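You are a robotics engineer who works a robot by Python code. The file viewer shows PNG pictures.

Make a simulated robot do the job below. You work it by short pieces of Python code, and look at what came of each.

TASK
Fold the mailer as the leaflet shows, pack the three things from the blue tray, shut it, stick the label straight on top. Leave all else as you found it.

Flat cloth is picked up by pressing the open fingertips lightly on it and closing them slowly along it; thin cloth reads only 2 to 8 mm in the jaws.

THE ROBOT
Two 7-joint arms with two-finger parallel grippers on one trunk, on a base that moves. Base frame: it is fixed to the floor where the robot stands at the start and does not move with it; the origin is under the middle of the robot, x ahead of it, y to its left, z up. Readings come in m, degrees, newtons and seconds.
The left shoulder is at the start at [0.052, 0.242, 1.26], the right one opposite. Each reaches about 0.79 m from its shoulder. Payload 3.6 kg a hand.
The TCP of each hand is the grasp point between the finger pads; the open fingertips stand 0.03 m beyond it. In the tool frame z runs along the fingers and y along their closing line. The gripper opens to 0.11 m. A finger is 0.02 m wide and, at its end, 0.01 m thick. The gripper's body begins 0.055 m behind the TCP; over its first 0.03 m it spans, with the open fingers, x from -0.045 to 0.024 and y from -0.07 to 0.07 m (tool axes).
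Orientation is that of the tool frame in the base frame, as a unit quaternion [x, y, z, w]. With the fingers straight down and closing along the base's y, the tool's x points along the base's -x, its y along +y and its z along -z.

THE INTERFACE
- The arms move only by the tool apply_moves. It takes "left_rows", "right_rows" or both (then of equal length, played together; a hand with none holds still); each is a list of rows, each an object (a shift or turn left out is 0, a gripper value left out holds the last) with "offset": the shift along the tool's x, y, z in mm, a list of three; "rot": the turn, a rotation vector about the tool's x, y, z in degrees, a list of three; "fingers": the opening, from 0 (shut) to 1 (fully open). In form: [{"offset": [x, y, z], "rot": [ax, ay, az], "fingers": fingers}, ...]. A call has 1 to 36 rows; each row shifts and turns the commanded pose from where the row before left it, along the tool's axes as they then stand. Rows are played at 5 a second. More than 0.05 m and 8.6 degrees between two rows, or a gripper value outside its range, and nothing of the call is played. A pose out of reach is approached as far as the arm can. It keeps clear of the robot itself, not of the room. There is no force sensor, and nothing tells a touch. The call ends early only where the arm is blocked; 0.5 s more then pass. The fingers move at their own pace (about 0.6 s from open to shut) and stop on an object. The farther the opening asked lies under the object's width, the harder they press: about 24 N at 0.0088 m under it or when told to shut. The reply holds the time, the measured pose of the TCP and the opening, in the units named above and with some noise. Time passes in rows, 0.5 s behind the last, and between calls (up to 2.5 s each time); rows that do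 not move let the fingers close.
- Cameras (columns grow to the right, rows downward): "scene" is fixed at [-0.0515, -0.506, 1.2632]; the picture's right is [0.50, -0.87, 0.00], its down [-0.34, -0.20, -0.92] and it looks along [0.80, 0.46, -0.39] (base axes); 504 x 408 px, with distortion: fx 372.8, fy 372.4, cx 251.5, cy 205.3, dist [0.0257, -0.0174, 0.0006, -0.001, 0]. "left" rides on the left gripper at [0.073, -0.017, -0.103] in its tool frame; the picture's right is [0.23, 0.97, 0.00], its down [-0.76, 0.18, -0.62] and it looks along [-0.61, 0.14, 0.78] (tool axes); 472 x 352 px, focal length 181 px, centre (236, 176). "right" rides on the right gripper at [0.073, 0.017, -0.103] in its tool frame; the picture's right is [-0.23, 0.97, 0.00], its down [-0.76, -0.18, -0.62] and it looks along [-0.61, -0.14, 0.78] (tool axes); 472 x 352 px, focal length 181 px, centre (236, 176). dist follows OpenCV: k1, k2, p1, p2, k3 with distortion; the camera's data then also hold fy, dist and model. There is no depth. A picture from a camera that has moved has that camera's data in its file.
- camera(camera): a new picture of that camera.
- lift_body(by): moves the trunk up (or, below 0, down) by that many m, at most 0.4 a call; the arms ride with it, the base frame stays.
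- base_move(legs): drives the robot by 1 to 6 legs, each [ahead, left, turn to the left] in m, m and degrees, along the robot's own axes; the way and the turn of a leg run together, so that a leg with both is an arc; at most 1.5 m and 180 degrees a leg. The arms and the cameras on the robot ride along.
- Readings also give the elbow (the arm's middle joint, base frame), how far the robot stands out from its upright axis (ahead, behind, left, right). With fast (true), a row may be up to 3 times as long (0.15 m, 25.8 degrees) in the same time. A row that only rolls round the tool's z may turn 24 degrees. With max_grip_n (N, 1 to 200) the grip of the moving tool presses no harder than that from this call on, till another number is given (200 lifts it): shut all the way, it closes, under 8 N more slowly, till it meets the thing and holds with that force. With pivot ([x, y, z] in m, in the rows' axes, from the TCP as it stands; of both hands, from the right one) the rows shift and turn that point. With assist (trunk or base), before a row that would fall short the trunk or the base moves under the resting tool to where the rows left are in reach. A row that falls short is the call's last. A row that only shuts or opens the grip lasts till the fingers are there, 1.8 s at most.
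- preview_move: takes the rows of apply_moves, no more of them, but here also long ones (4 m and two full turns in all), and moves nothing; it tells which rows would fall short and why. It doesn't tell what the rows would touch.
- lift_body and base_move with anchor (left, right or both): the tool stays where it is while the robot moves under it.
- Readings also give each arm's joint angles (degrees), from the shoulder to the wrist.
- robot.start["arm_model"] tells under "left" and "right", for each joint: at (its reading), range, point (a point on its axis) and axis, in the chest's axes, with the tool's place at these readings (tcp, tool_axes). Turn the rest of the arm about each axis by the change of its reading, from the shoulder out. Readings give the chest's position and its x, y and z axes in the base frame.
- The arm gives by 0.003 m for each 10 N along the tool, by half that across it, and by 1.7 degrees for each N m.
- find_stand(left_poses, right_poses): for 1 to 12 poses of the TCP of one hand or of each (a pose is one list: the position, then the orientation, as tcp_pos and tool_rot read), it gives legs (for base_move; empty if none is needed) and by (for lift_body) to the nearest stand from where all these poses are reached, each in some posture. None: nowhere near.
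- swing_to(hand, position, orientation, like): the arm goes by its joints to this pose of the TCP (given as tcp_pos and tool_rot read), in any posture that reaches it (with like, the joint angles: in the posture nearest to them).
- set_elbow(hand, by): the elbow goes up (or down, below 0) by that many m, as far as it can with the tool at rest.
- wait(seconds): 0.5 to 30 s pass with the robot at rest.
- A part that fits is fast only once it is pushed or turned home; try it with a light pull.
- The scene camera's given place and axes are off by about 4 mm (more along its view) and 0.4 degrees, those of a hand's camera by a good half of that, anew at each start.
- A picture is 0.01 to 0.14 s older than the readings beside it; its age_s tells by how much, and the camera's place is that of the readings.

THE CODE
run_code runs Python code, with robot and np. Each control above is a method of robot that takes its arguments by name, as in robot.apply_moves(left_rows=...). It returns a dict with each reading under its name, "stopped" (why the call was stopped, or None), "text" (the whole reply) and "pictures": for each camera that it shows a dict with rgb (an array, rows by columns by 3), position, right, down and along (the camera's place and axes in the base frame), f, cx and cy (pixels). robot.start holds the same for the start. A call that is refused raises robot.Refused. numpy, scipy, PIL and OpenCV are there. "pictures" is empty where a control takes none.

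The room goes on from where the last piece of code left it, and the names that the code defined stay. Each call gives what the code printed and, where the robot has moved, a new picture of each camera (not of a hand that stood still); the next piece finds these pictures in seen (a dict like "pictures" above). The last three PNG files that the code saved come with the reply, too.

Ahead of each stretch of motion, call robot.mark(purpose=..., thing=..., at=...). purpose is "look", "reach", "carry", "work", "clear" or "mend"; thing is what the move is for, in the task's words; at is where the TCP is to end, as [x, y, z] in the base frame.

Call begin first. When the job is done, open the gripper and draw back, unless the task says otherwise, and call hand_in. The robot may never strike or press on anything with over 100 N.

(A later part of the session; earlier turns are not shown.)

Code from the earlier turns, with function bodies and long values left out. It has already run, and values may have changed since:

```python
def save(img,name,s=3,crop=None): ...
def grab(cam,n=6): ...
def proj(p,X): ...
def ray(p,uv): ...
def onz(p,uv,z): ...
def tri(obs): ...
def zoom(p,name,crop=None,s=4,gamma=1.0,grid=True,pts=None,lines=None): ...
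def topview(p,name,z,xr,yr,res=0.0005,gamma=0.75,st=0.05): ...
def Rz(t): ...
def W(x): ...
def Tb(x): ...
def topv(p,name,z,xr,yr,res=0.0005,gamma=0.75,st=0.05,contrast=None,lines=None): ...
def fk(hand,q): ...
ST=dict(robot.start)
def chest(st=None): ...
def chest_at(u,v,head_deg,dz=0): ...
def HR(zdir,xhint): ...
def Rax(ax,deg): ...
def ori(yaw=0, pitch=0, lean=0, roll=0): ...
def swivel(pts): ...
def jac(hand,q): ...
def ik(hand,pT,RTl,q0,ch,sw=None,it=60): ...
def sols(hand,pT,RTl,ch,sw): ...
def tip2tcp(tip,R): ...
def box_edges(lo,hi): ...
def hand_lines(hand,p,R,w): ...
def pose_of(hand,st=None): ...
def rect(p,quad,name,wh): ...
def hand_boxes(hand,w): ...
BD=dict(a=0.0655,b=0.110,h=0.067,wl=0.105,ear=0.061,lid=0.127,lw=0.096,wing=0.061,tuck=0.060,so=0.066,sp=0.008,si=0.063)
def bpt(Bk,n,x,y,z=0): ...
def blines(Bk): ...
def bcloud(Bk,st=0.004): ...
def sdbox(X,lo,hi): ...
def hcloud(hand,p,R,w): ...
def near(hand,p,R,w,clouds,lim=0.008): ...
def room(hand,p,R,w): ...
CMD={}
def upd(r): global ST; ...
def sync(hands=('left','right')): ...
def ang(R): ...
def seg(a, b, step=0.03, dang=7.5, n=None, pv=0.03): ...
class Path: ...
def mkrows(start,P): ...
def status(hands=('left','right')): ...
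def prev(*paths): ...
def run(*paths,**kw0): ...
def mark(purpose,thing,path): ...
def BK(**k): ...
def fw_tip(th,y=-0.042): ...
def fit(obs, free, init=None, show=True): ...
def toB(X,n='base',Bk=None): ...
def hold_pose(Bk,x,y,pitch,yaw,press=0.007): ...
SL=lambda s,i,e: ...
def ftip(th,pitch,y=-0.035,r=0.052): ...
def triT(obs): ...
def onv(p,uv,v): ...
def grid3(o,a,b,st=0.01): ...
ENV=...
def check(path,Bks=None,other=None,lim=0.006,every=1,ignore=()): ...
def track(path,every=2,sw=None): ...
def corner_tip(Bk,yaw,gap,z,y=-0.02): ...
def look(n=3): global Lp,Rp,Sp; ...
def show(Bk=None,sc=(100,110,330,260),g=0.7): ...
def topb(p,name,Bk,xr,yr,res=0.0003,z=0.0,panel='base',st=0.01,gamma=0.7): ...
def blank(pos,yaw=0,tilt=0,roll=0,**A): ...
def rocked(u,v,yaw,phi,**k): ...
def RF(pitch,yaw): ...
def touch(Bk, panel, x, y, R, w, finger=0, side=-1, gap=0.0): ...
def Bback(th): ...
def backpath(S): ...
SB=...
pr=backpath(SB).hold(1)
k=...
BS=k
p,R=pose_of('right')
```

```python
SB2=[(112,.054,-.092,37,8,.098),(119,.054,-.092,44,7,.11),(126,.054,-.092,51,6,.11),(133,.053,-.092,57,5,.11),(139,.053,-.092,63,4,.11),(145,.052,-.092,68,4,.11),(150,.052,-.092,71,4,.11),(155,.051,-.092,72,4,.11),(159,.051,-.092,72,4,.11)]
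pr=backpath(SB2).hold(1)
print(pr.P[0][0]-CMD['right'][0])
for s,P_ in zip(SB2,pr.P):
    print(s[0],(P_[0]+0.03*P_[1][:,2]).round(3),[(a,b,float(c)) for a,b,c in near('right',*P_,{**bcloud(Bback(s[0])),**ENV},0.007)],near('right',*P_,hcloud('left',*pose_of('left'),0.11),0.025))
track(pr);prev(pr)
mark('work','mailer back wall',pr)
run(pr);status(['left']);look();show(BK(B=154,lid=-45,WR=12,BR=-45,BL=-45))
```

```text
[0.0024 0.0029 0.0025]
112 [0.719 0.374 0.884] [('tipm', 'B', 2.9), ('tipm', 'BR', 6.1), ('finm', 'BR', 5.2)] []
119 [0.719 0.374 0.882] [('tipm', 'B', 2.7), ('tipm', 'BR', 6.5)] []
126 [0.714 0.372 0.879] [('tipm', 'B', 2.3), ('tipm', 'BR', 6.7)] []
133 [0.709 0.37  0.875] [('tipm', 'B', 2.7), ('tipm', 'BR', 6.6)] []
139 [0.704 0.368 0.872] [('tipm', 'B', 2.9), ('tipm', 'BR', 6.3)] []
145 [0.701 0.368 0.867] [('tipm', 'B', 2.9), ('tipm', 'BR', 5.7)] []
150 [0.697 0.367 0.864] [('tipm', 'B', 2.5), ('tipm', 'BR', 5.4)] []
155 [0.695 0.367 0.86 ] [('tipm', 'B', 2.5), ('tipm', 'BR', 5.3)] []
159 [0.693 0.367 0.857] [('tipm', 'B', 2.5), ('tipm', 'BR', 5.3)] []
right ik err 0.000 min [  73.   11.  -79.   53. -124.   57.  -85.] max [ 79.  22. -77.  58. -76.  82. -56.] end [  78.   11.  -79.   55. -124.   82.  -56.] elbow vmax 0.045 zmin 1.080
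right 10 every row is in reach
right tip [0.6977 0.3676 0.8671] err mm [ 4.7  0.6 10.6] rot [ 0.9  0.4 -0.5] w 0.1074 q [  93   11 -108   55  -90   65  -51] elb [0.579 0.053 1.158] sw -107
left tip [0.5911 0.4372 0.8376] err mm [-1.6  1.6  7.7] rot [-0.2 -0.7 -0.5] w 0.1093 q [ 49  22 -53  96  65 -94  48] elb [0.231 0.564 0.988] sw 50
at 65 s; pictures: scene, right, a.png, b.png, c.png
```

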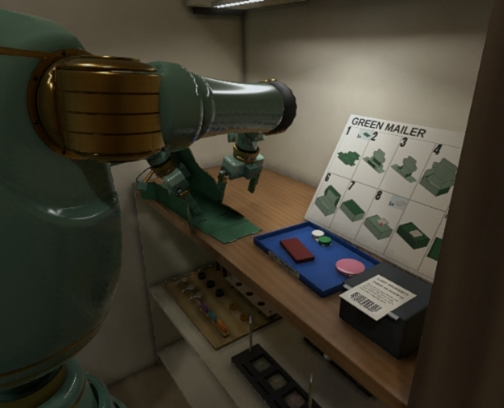

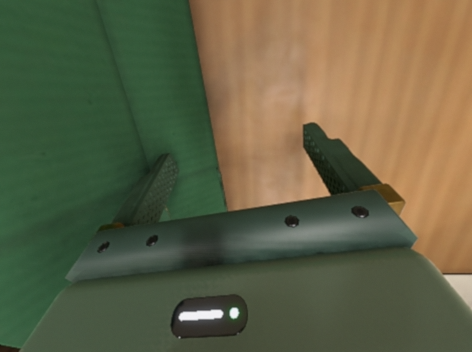

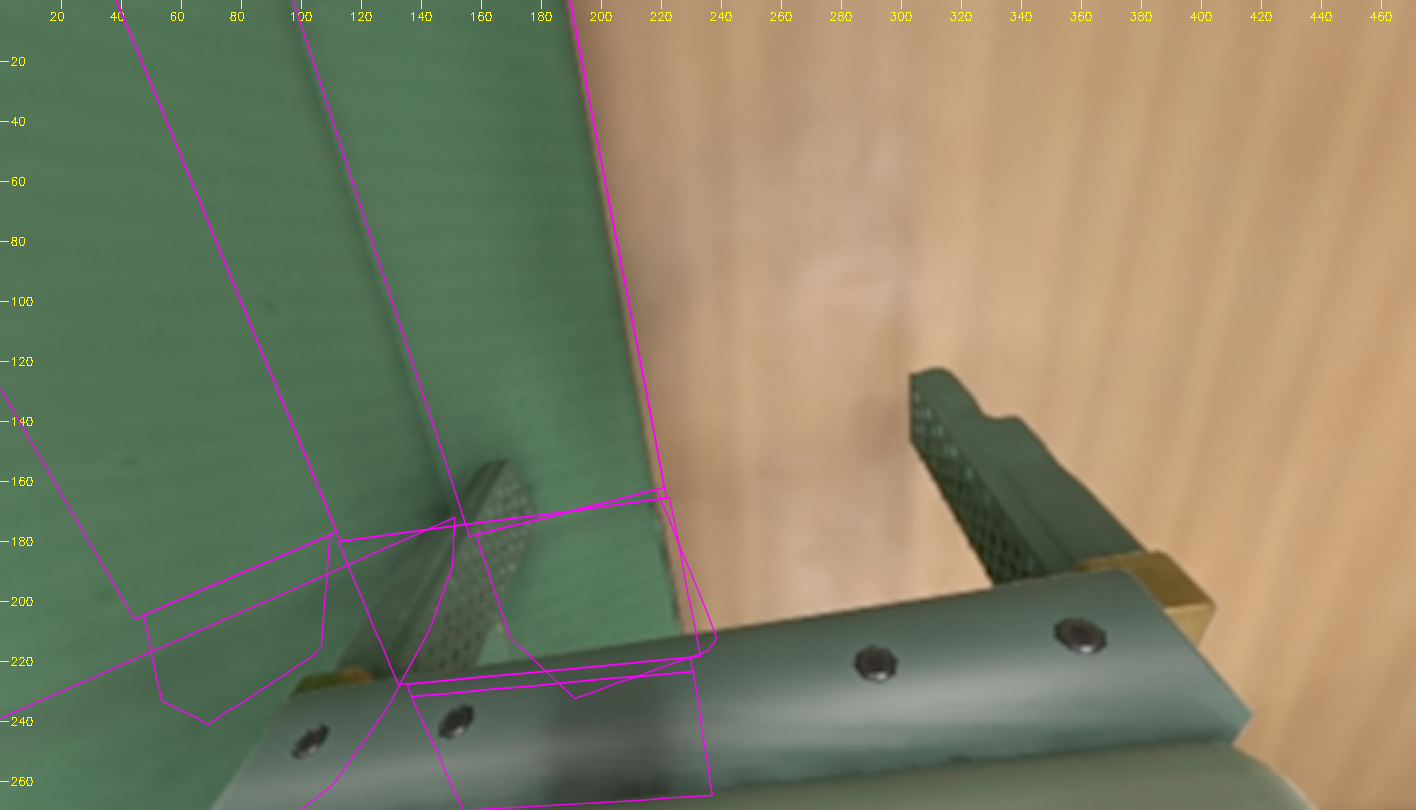

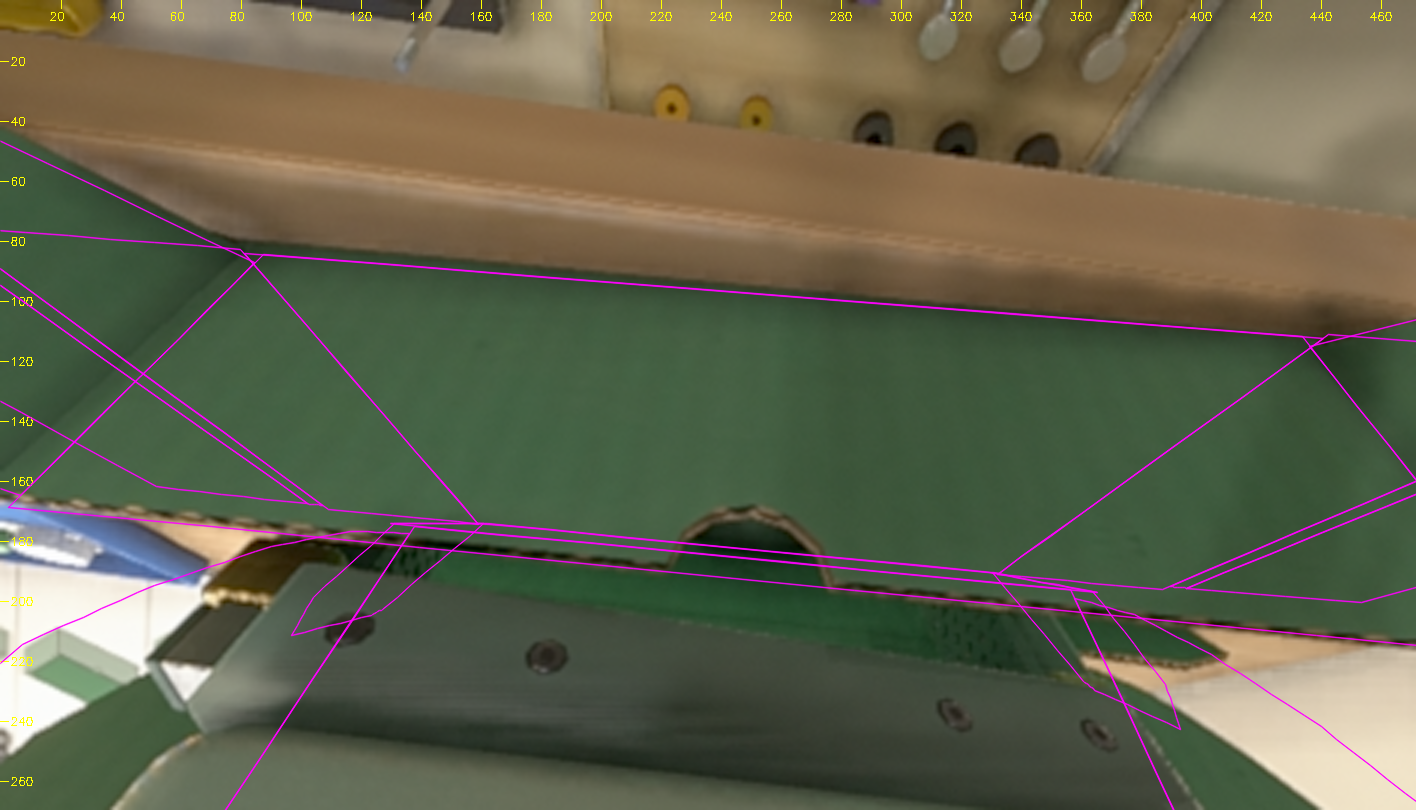

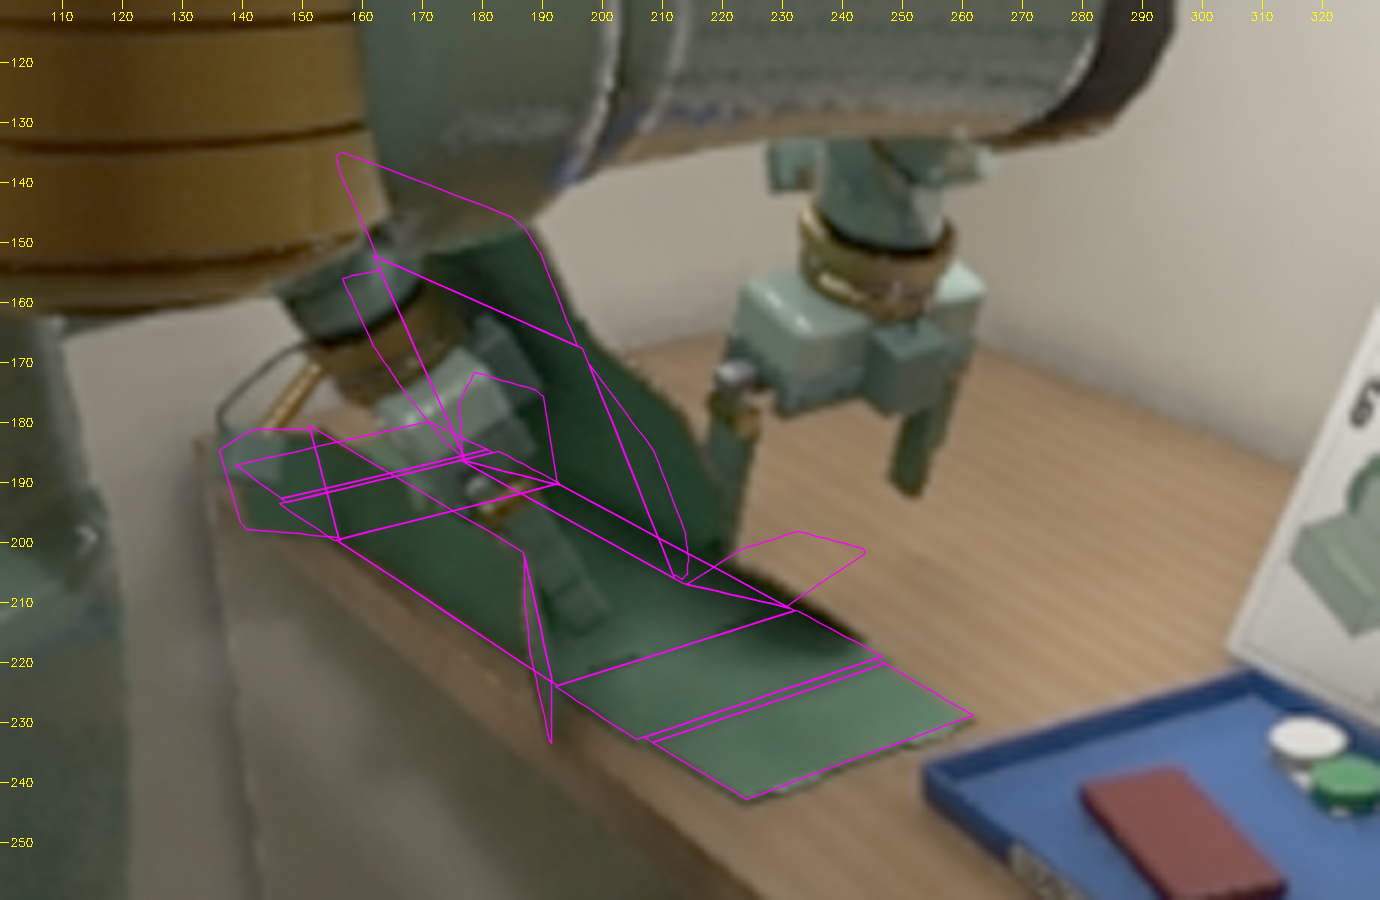

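```python
p,R=pose_of('right');ft=p+R@[0,-0.0587,0.03];print('finger',ft,toB(ft))
k=fit([(Lp,(80,80),'F',0,0.105,-0.003),(Lp,(438,108),'F',0,-0.105,-0.003),(Sp,(225,243),'IR',BD['si'],-0.059),(Sp,(261,229),'IR',BD['si'],0.059),(Rp,(219,164),'B',0,-0.105,-0.003),
 (Lp,(408,218),'BL',BD['ear'],-0.048),(Sp,(220,204),'B',BD['h'],-0.1),(Sp,(188,147.5),'tuck',0.058,-0.085),(Sp,(198.5,164),'lid',BD['lid'],-0.0975)],['u','v','yaw','B','lid','BL'],dict(B=143,lid=-30,WR=12))
B_=blank(**k)
print(toB(ft,'B',B_),[(a,b,float(c)) for a,b,c in near('right',p,R,0.1074,bcloud(B_),0.008)],[(a,b,float(c)) for a,b,c in near('left',*pose_of('left'),0.11,bcloud(B_),0.01)])
S_=grab('scene',8)
zoom(S_,'c.png',(150,130,270,240),11,0.45,lines=blines(B_));zoom(S_,'b.png',(150,130,270,240),11,0.45)
zoom(Rp,'a.png',(0,0,472,270),3,0.7,lines=blines(B_))
```

```text
finger [0.6395 0.3602 0.8674] [ 0.0269 -0.0895  0.0349]
{'u': np.float64(606.5), 'v': np.float64(446.2), 'yaw': np.float64(3.5), 'B': np.float64(147.2), 'lid': np.float64(-38.6), 'BL': np.float64(-11.6)} res [ 0.8 -1.8 -2.  -0.7 -1.3  0.1  0.7  0.2  2.7  0.2  1.4  0.5 -6.5 -0.2 -0.2 -3.8 -0.4  0.8]
[ 0.0499 -0.0878 -0.0094] [('tipm', 'B', 4.4)] [('tipp', 'base', 0.5), ('tipm', 'base', 0.7), ('finm', 'F', 2.9), ('body', 'F', 5.5), ('body', 'lid', 9.6), ('back', 'lid', -8.2), ('back', 'tuck', 8.9)]
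at 65 s; pictures: c.png, b.png, a.png
```

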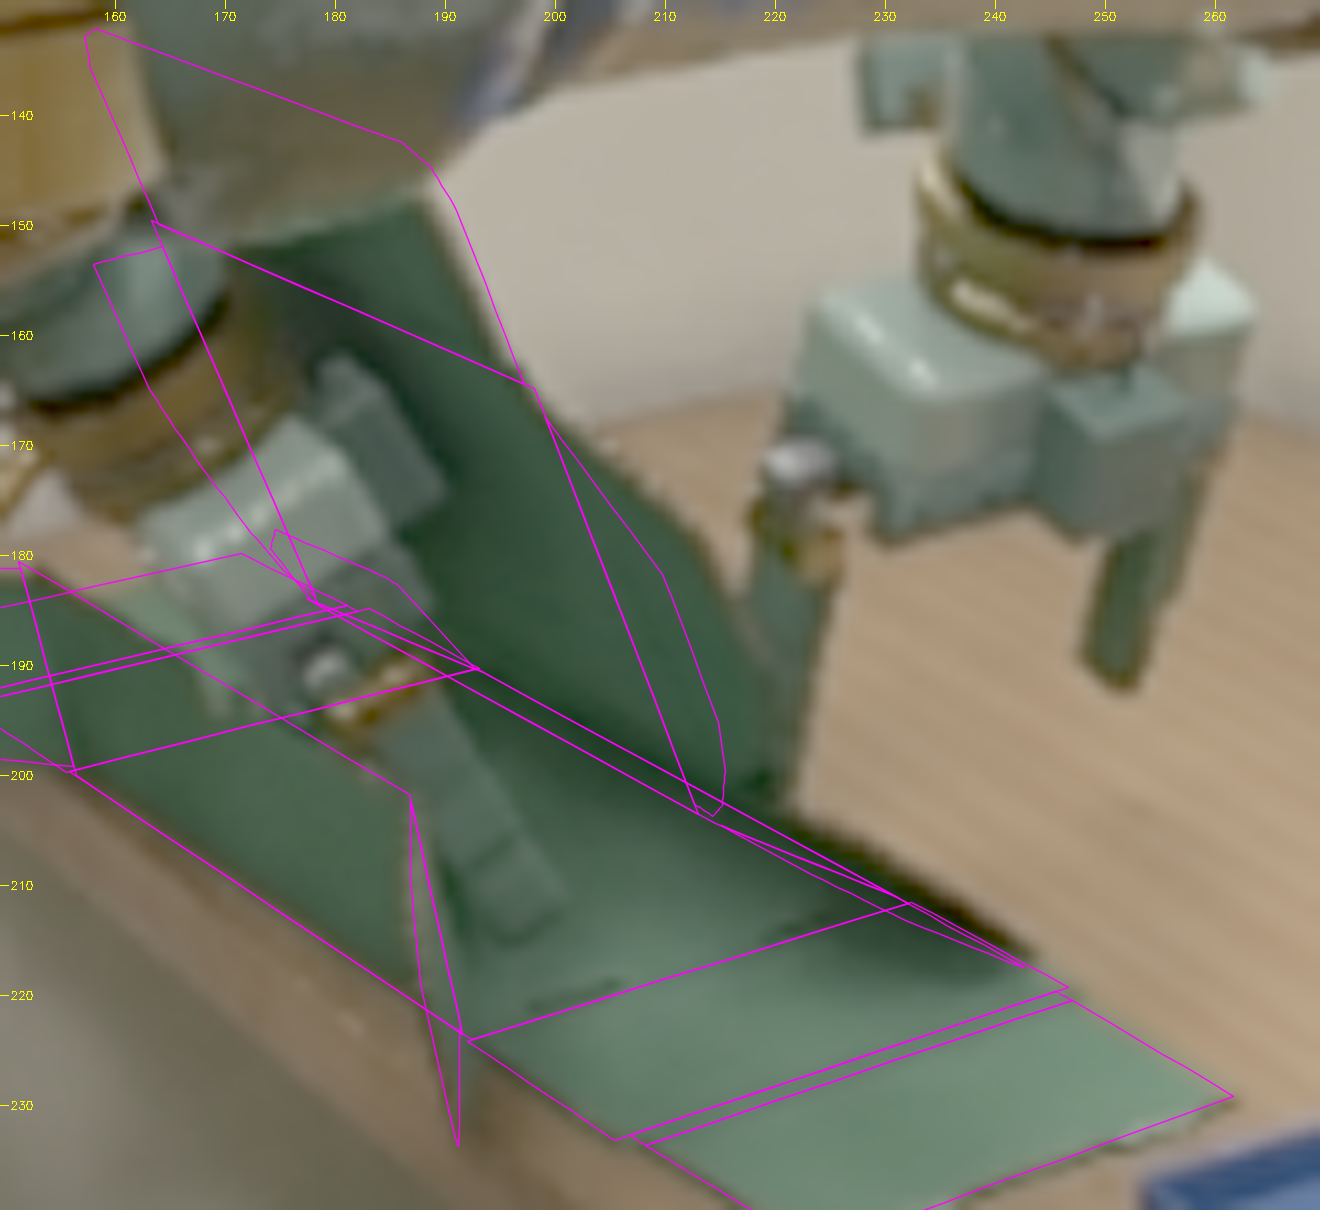

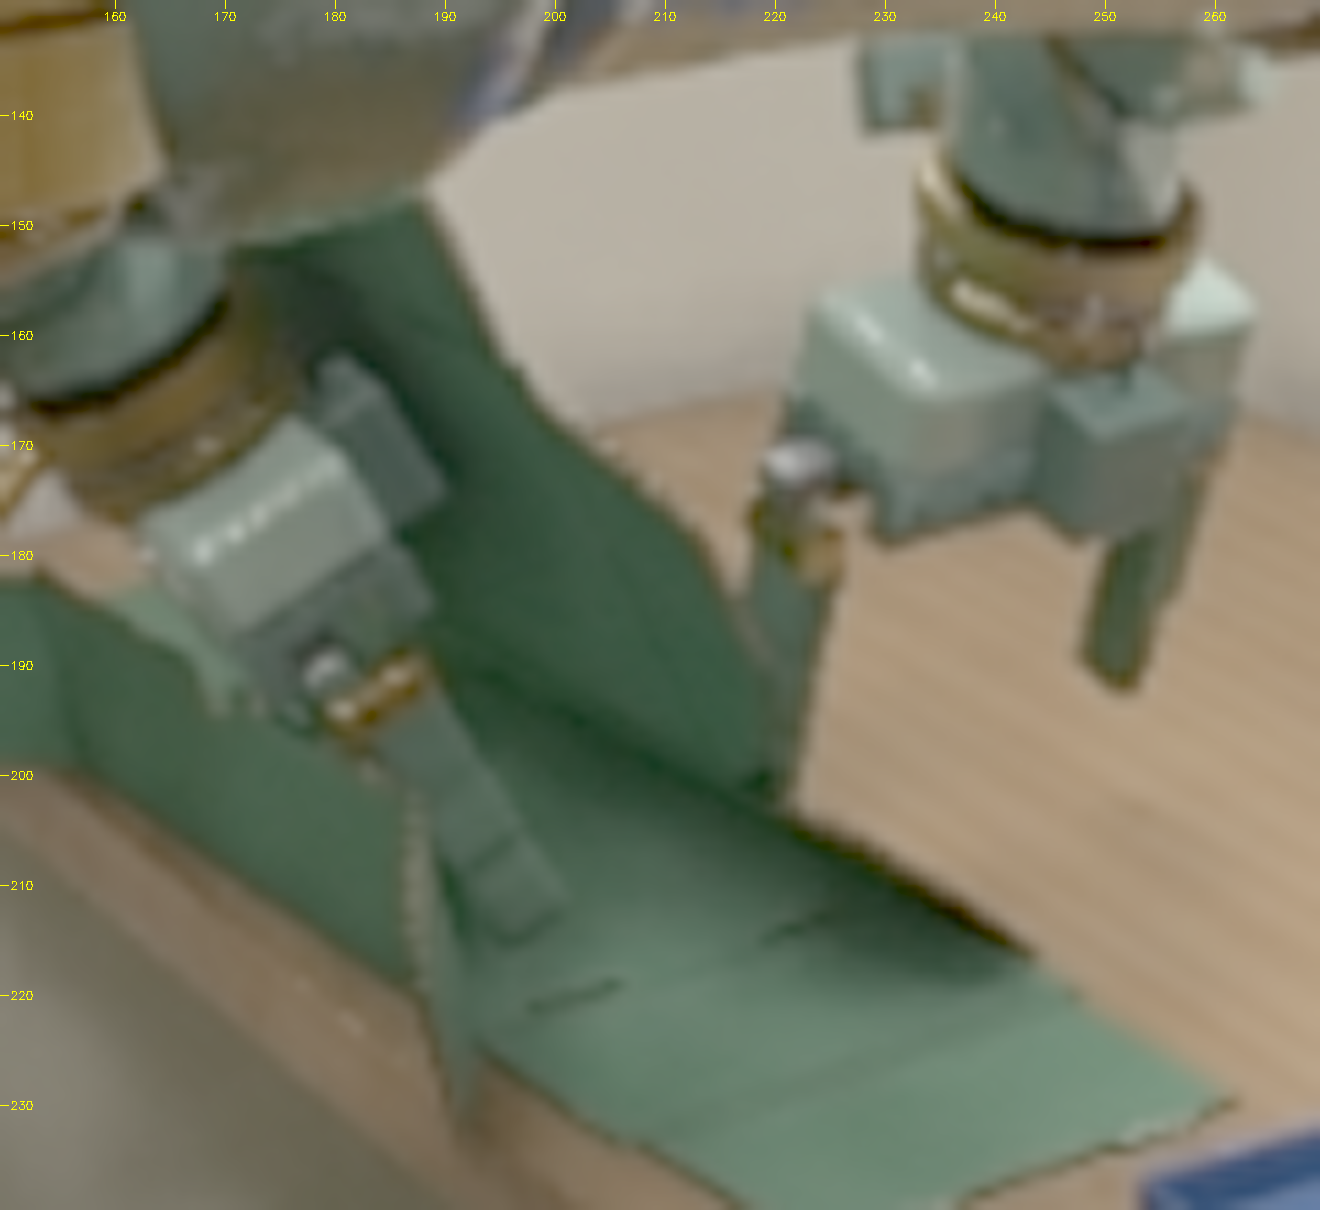

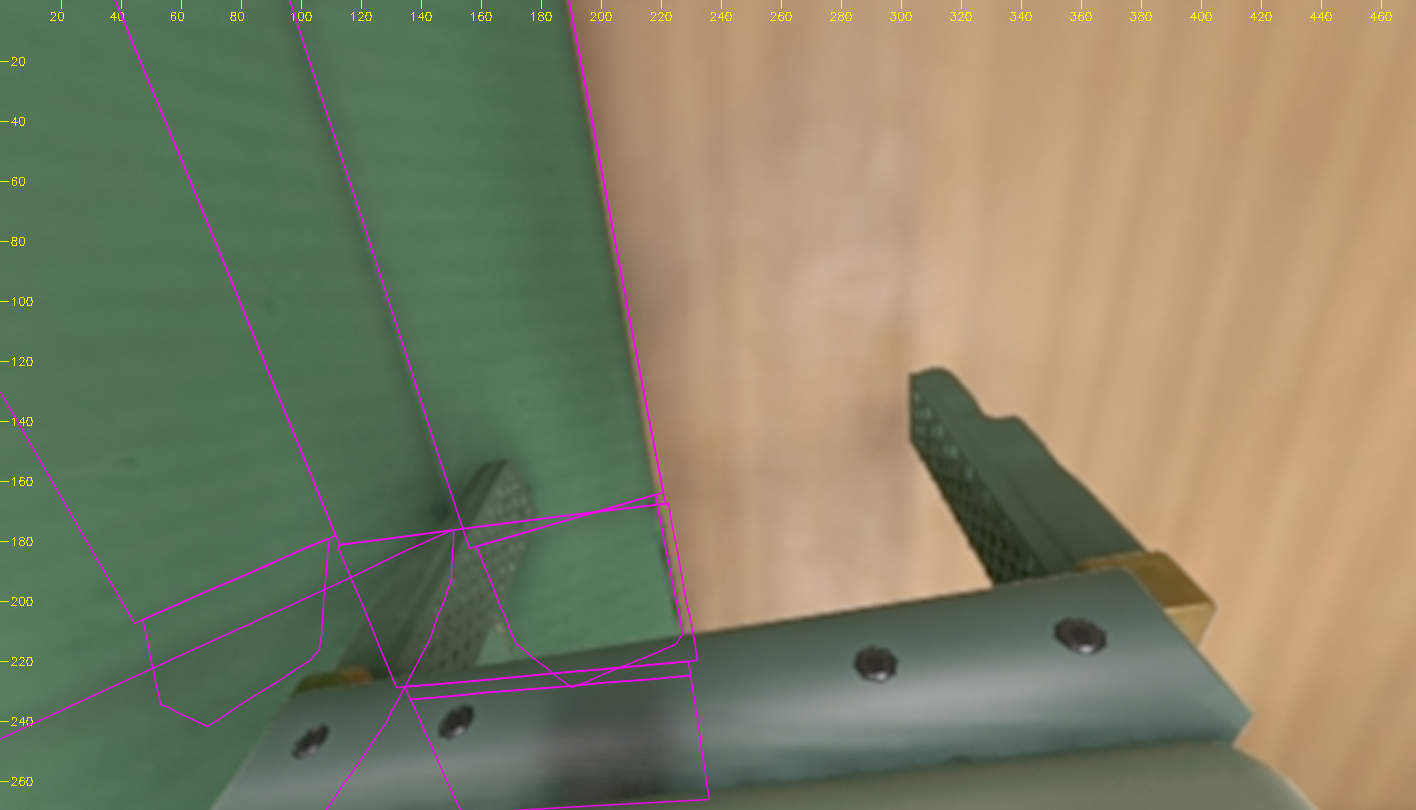

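```python
r=robot.wait(seconds=1.5);upd(r);status();print(ST['chest position'],ST['robot x, y, heading'])
look();zoom(Sp,'b.png',(150,130,270,240),11,0.45);zoom(Lp,'a.png',(300,160,472,280),8,0.5,lines=blines(B_))
```

```text
left tip [0.591  0.4372 0.8376] err mm [-1.7  1.5  7.7] rot [-0.2 -0.7 -0.5] w 0.1093 q [ 49  22 -53  96  65 -94  48] elb [0.231 0.564 0.988] sw 50
right tip [0.6969 0.3672 0.8644] err mm [4.  0.2 7.8] rot [ 0.6  0.6 -0.6] w 0.1073 q [  93   11 -108   54  -90   66  -52] elb [0.582 0.056 1.159] sw -107
[0.2189, 0.0748, 1.2007] [0.1692, 0.0718, 0.2]
at 67 s; pictures: scene, b.png, a.png
```

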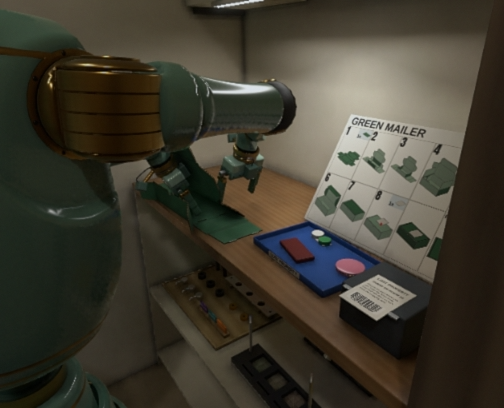

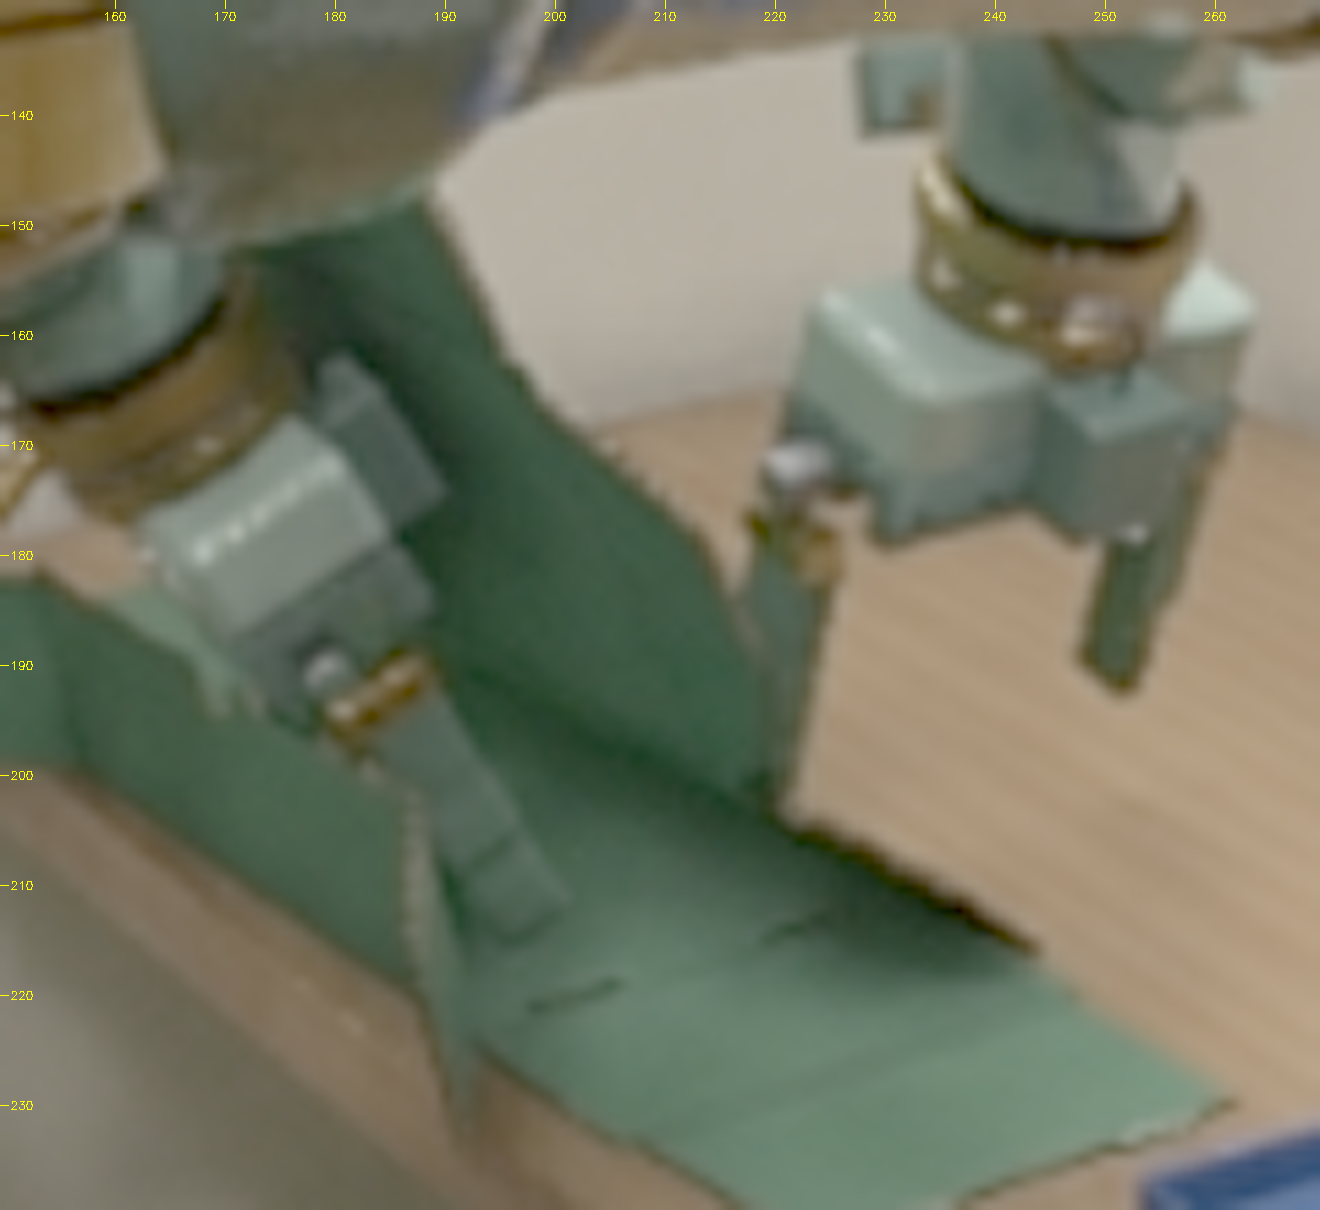

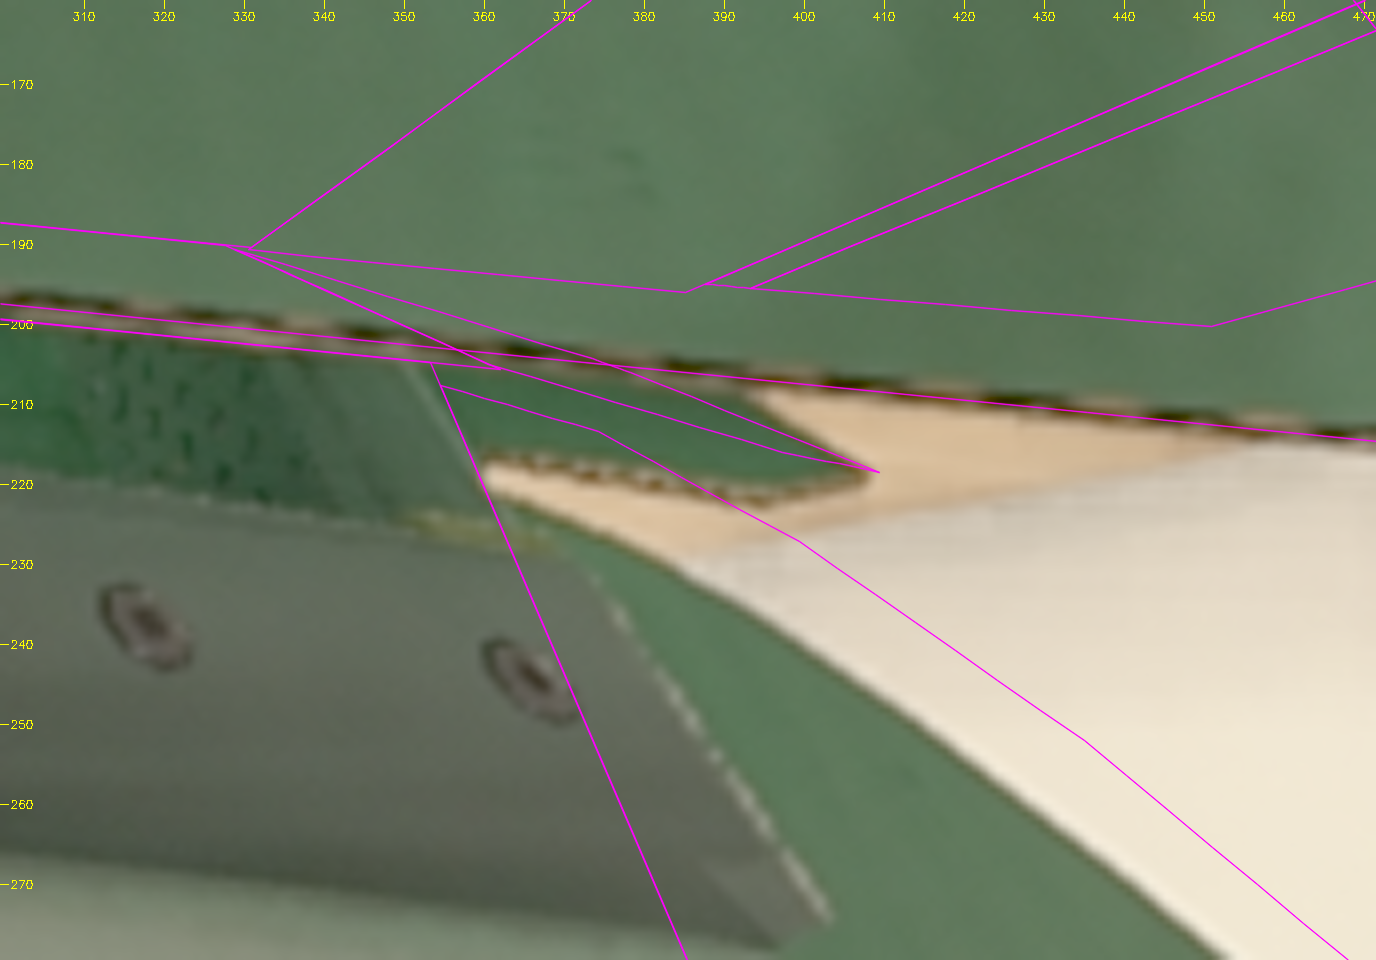

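```python
BS.update(pos=k['pos'],yaw=k['yaw'])
pr=Path('right').to(d=(-0.002,0,-0.0045),n=1).to(d=(-0.0012,0,-0.0048),n=1).hold(6)
mark('work','mailer back wall',pr)
run(pr);status(['left']);look(4)
p,R=pose_of('right');ft=p+R@[0,-0.0587,0.03];print('finger',ft,toB(ft))
B_=BK(B=152,lid=-42,WR=12,BR=-30,BL=-30)
zoom(Sp,'b.png',(150,130,270,240),11,0.45,lines=blines(B_));zoom(Lp,'a.png',(300,160,472,280),8,0.5,lines=blines(B_));zoom(Rp,'c.png',(0,0,472,270),3,0.7,lines=blines(B_))
```

```text
right tip [0.6937 0.3688 0.8595] err mm [ 4.   1.8 12.3] rot [ 0.7  1.1 -0.6] w 0.1074 q [  92   11 -108   54  -89   65  -52] elb [0.577 0.053 1.156] sw -107
left tip [0.591  0.4372 0.8376] err mm [-1.7  1.6  7.8] rot [-0.1 -0.9 -0.3] w 0.1093 q [ 49  22 -53  95  65 -94  48] elb [0.232 0.562 0.983] sw 50
finger [0.6355 0.3615 0.8605] [ 0.0238 -0.0863  0.028 ]
at 69 s; pictures: scene, right, b.png, a.png, c.png
```

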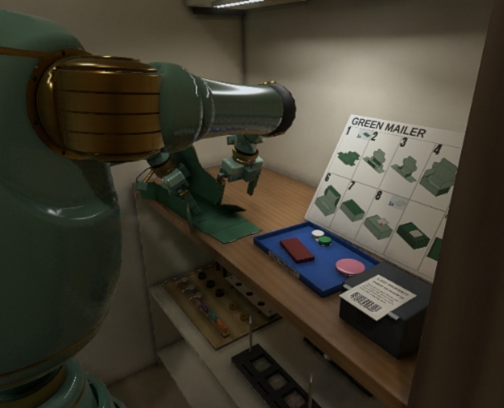

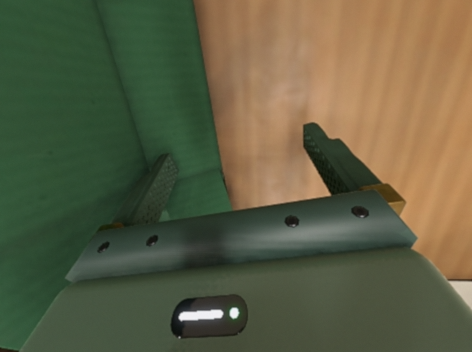

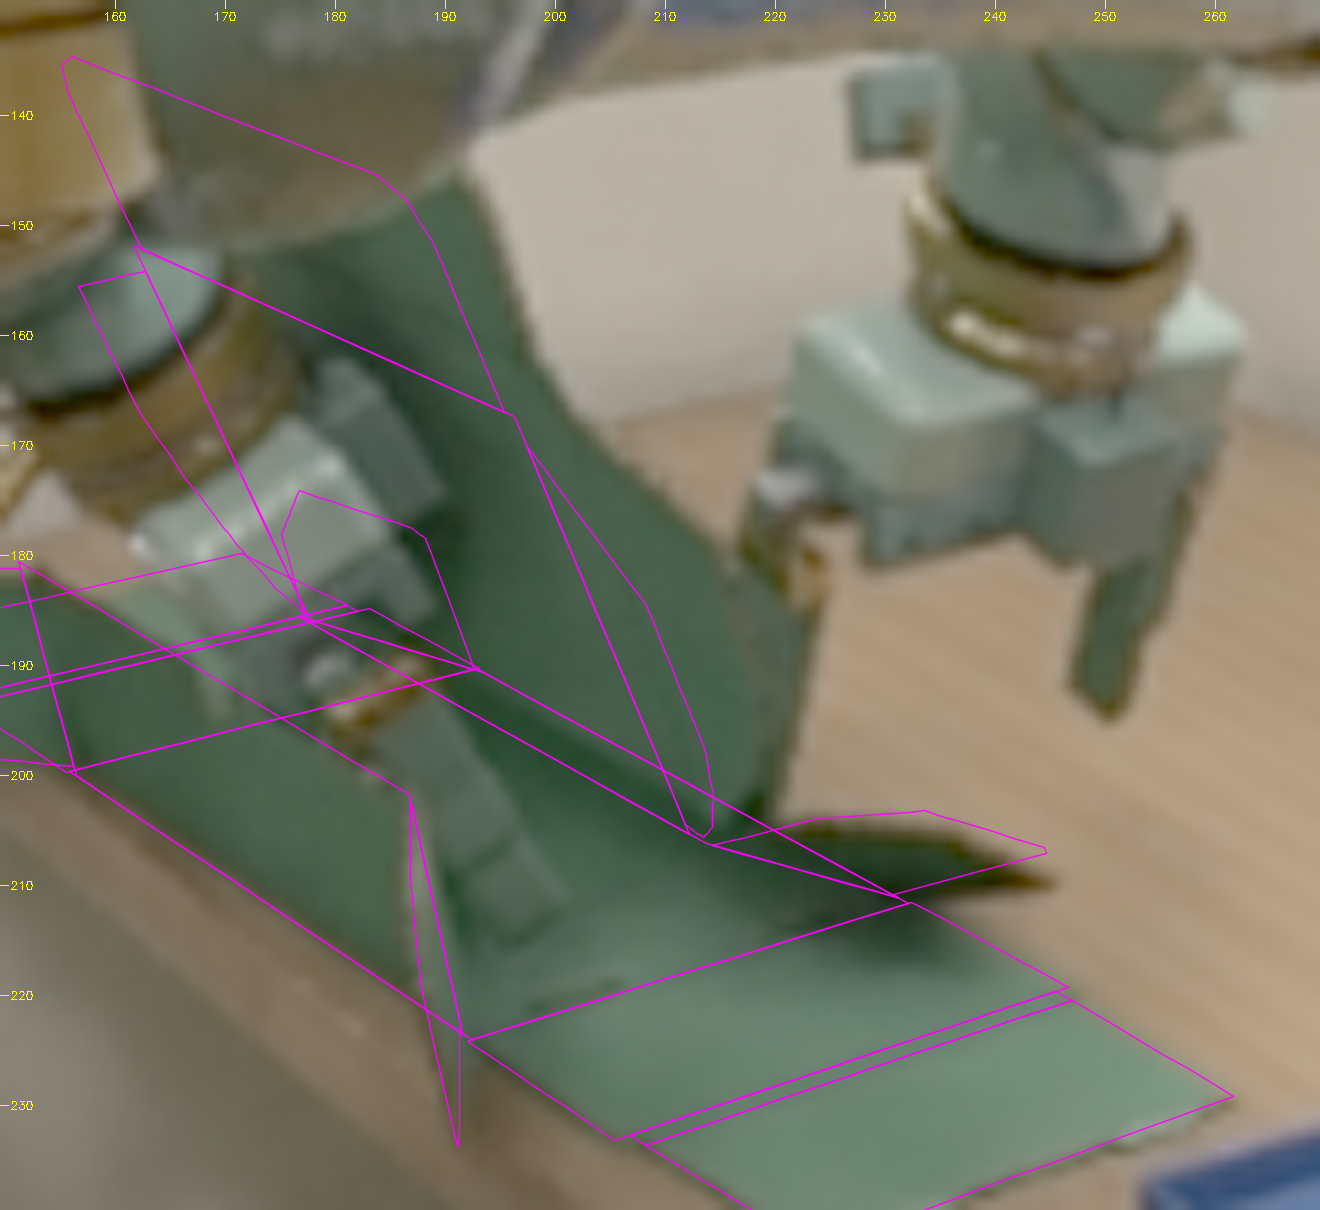

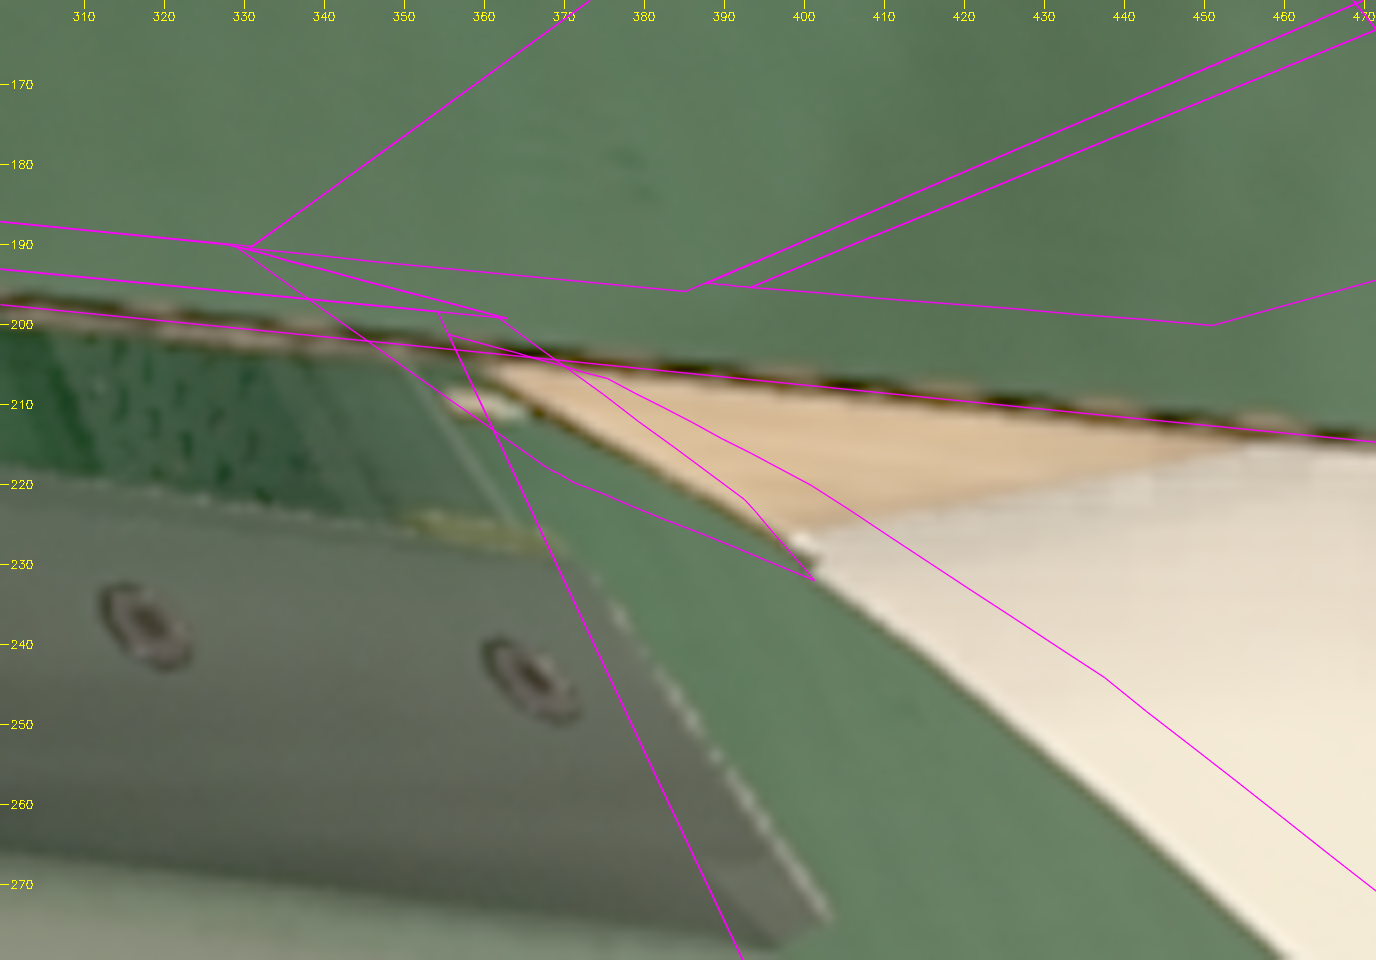

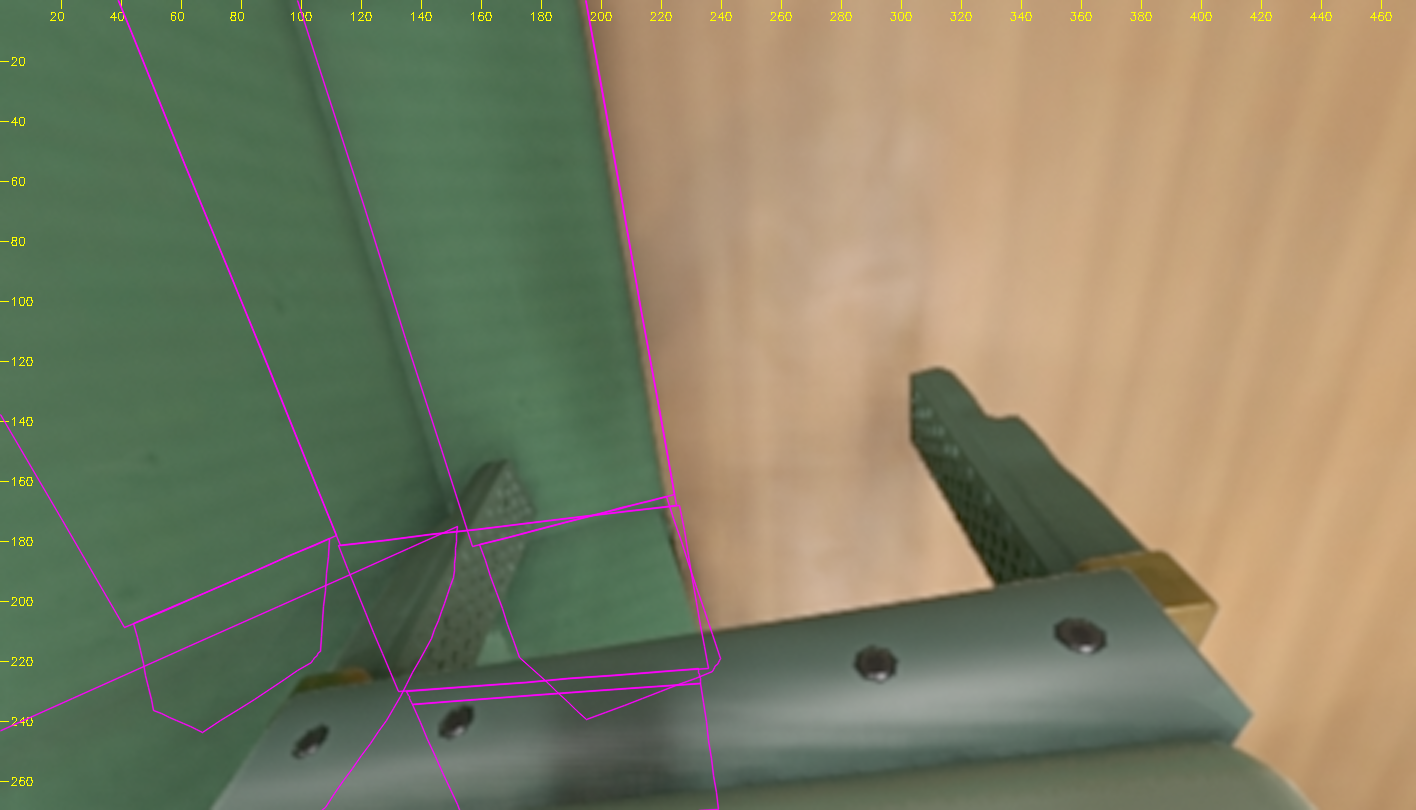

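```python
r=robot.wait(seconds=7);upd(r);status()
SB3=[(152,.051,-.090,72,4,.11),(138,.052,-.090,68,4,.11),(122,.053,-.090,62,6,.11),(106,.054,-.090,55,8,.11),(90,.054,-.090,48,12,.11),(76,.054,-.090,42,16,.11),(68,.054,-.092,38,18,.11)]
pr=backpath(SB3).hold(1)
for s,P_ in zip(SB3,pr.P):
    print(s[0],(P_[0]+0.03*P_[1][:,2]).round(3),[(a,b,float(c)) for a,b,c in near('right',*P_,{**bcloud(BK(B=max(s[0],78),lid=-22,WR=10,BR=-12,BL=-12)),**ENV},0.007)])
track(pr);prev(pr)
```

```text
left tip [0.5909 0.4372 0.8376] err mm [-1.9  1.5  7.7] rot [-0.1 -0.8 -0.3] w 0.1093 q [ 49  22 -53  95  65 -94  48] elb [0.23  0.563 0.984] sw 50
right tip [0.6921 0.367  0.8583] err mm [ 2.3  0.  11.1] rot [ 0.7  0.9 -0.3] w 0.108 q [  92   10 -108   55  -90   65  -51] elb [0.577 0.053 1.156] sw -107
152 [0.696 0.367 0.862] [('tipm', 'B', 2.7)]
138 [0.705 0.368 0.871] [('tipm', 'B', 3.0)]
122 [0.716 0.371 0.879] [('tipm', 'B', 2.3)]
106 [0.729 0.375 0.883] [('tipm', 'B', 2.6), ('finm', 'B', 6.2), ('tipm', 'BR', 6.4), ('finm', 'BR', 4.3), ('tipm', 'lid', 6.1), ('finm', 'lid', 0.1), ('tipm', 'WR', 6.6), ('finm', 'WR', 0.2), ('body', 'WR', 5.7)]
90 [0.743 0.38  0.883] [('tipm', 'B', 2.5), ('finm', 'B', 3.3), ('finm', 'BR', 1.4), ('tipm', 'lid', 1.8), ('finm', 'lid', -0.1), ('tipm', 'WR', 1.8), ('finm', 'WR', -3.7), ('body', 'WR', -6.8)]
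76 [0.755 0.385 0.879] [('tipm', 'B', 4.2), ('finm', 'B', 3.1), ('finm', 'BR', 3.4), ('tipm', 'lid', 2.8), ('finm', 'lid', 2.1), ('cam', 'tuck', -3.2), ('tipm', 'WR', 2.8), ('finm', 'WR', -4.4), ('body', 'WR', -9.7)]
68 [0.762 0.386 0.875] [('body', 'WR', 1.3)]
right ik err 0.084 min [  80.    5. -108.    7.  -95.   59. -117.] max [ 92.  14. -56.  54. -52.  77. -51.] end [  80.    5.  -56.    7.  -95.   77. -117.] elbow vmax 0.061 zmin 1.111
right 8 right hand would fall short: row 6, 7 (row 6: the arm is stretched; short by 0.01 m and 4.0 degrees; the last pose is in reach with the trunk moved by -0.15 m; with assist the robot looks for a place from which the rows are in reach)
at 76 s; pictures: scene
```

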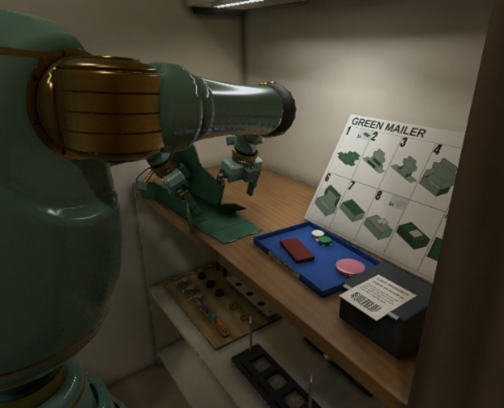

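```python
SB3=[(156,.051,-.091,65,4,.11),(146,.051,-.091,57,5,.11),(136,.052,-.091,49,6,.10),(125,.053,-.091,41,8,.085),(114,.053,-.091,33,10,.065),(103,.053,-.091,25,12,.045),(92,.053,-.091,18,14,.022),(81,.053,-.091,13,15,0.0),(69,.053,-.093,12,15,0.0)]
pr=backpath(SB3).hold(1)
for s,P_ in zip(SB3,pr.P):
    print(s[0],(P_[0]+0.03*P_[1][:,2]).round(3),[(a,b,float(c)) for a,b,c in near('right',*P_,{**bcloud(BK(B=max(s[0],78),lid=-22,WR=10,BR=-12,BL=-12)),**ENV},0.005)])
track(pr);prev(pr)
mark('clear','mailer back wall',pr)
run(pr);status(['left']);look(4);show(BK(B=80,lid=-20,WR=10,BR=-12,BL=-12))
```

```text
156 [0.694 0.367 0.86 ] [('tipm', 'B', 2.6)]
146 [0.7   0.369 0.867] [('tipm', 'B', 2.6)]
136 [0.702 0.37  0.874] [('tipm', 'B', 2.5)]
125 [0.702 0.371 0.88 ] [('tipm', 'B', 2.7)]
114 [0.701 0.371 0.883] [('tipm', 'B', 2.4), ('finm', 'BR', 3.7)]
103 [0.699 0.371 0.884] [('tipm', 'B', 2.7), ('finm', 'BR', 1.7), ('finm', 'WR', 4.9)]
92 [0.697 0.369 0.884] [('tipm', 'B', 2.5), ('finm', 'BR', 1.4), ('tipm', 'lid', 4.6), ('finm', 'WR', 3.2)]
81 [0.698 0.365 0.881] [('tipm', 'B', 2.8), ('finm', 'BR', 0.9)]
69 [0.709 0.364 0.875] []
right ik err 0.000 min [  73.   10. -109.   18.  -85.   43. -142.] max [  92.   24. -106.   62.  -13.   84.  -50.] end [  73.   10. -106.   18.  -16.   84. -142.] elbow vmax 0.043 zmin 1.059
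right 10 every row is in reach
right tip [0.7093 0.3633 0.8767] err mm [ 0.4 -0.7  1.6] rot [0.1 0.1 0.1] w 0.0003 q [  67    9  -68   17  -56   87 -137] elb [0.549 0.045 1.052] sw -69
left tip [0.591  0.437  0.8376] err mm [-1.8  1.4  7.7] rot [-0.1 -0.4 -0.4] w 0.1093 q [ 49  22 -53  95  65 -94  48] elb [0.232 0.562 0.988] sw 50
at 79 s; pictures: scene, right, a.png, b.png, c.png
```

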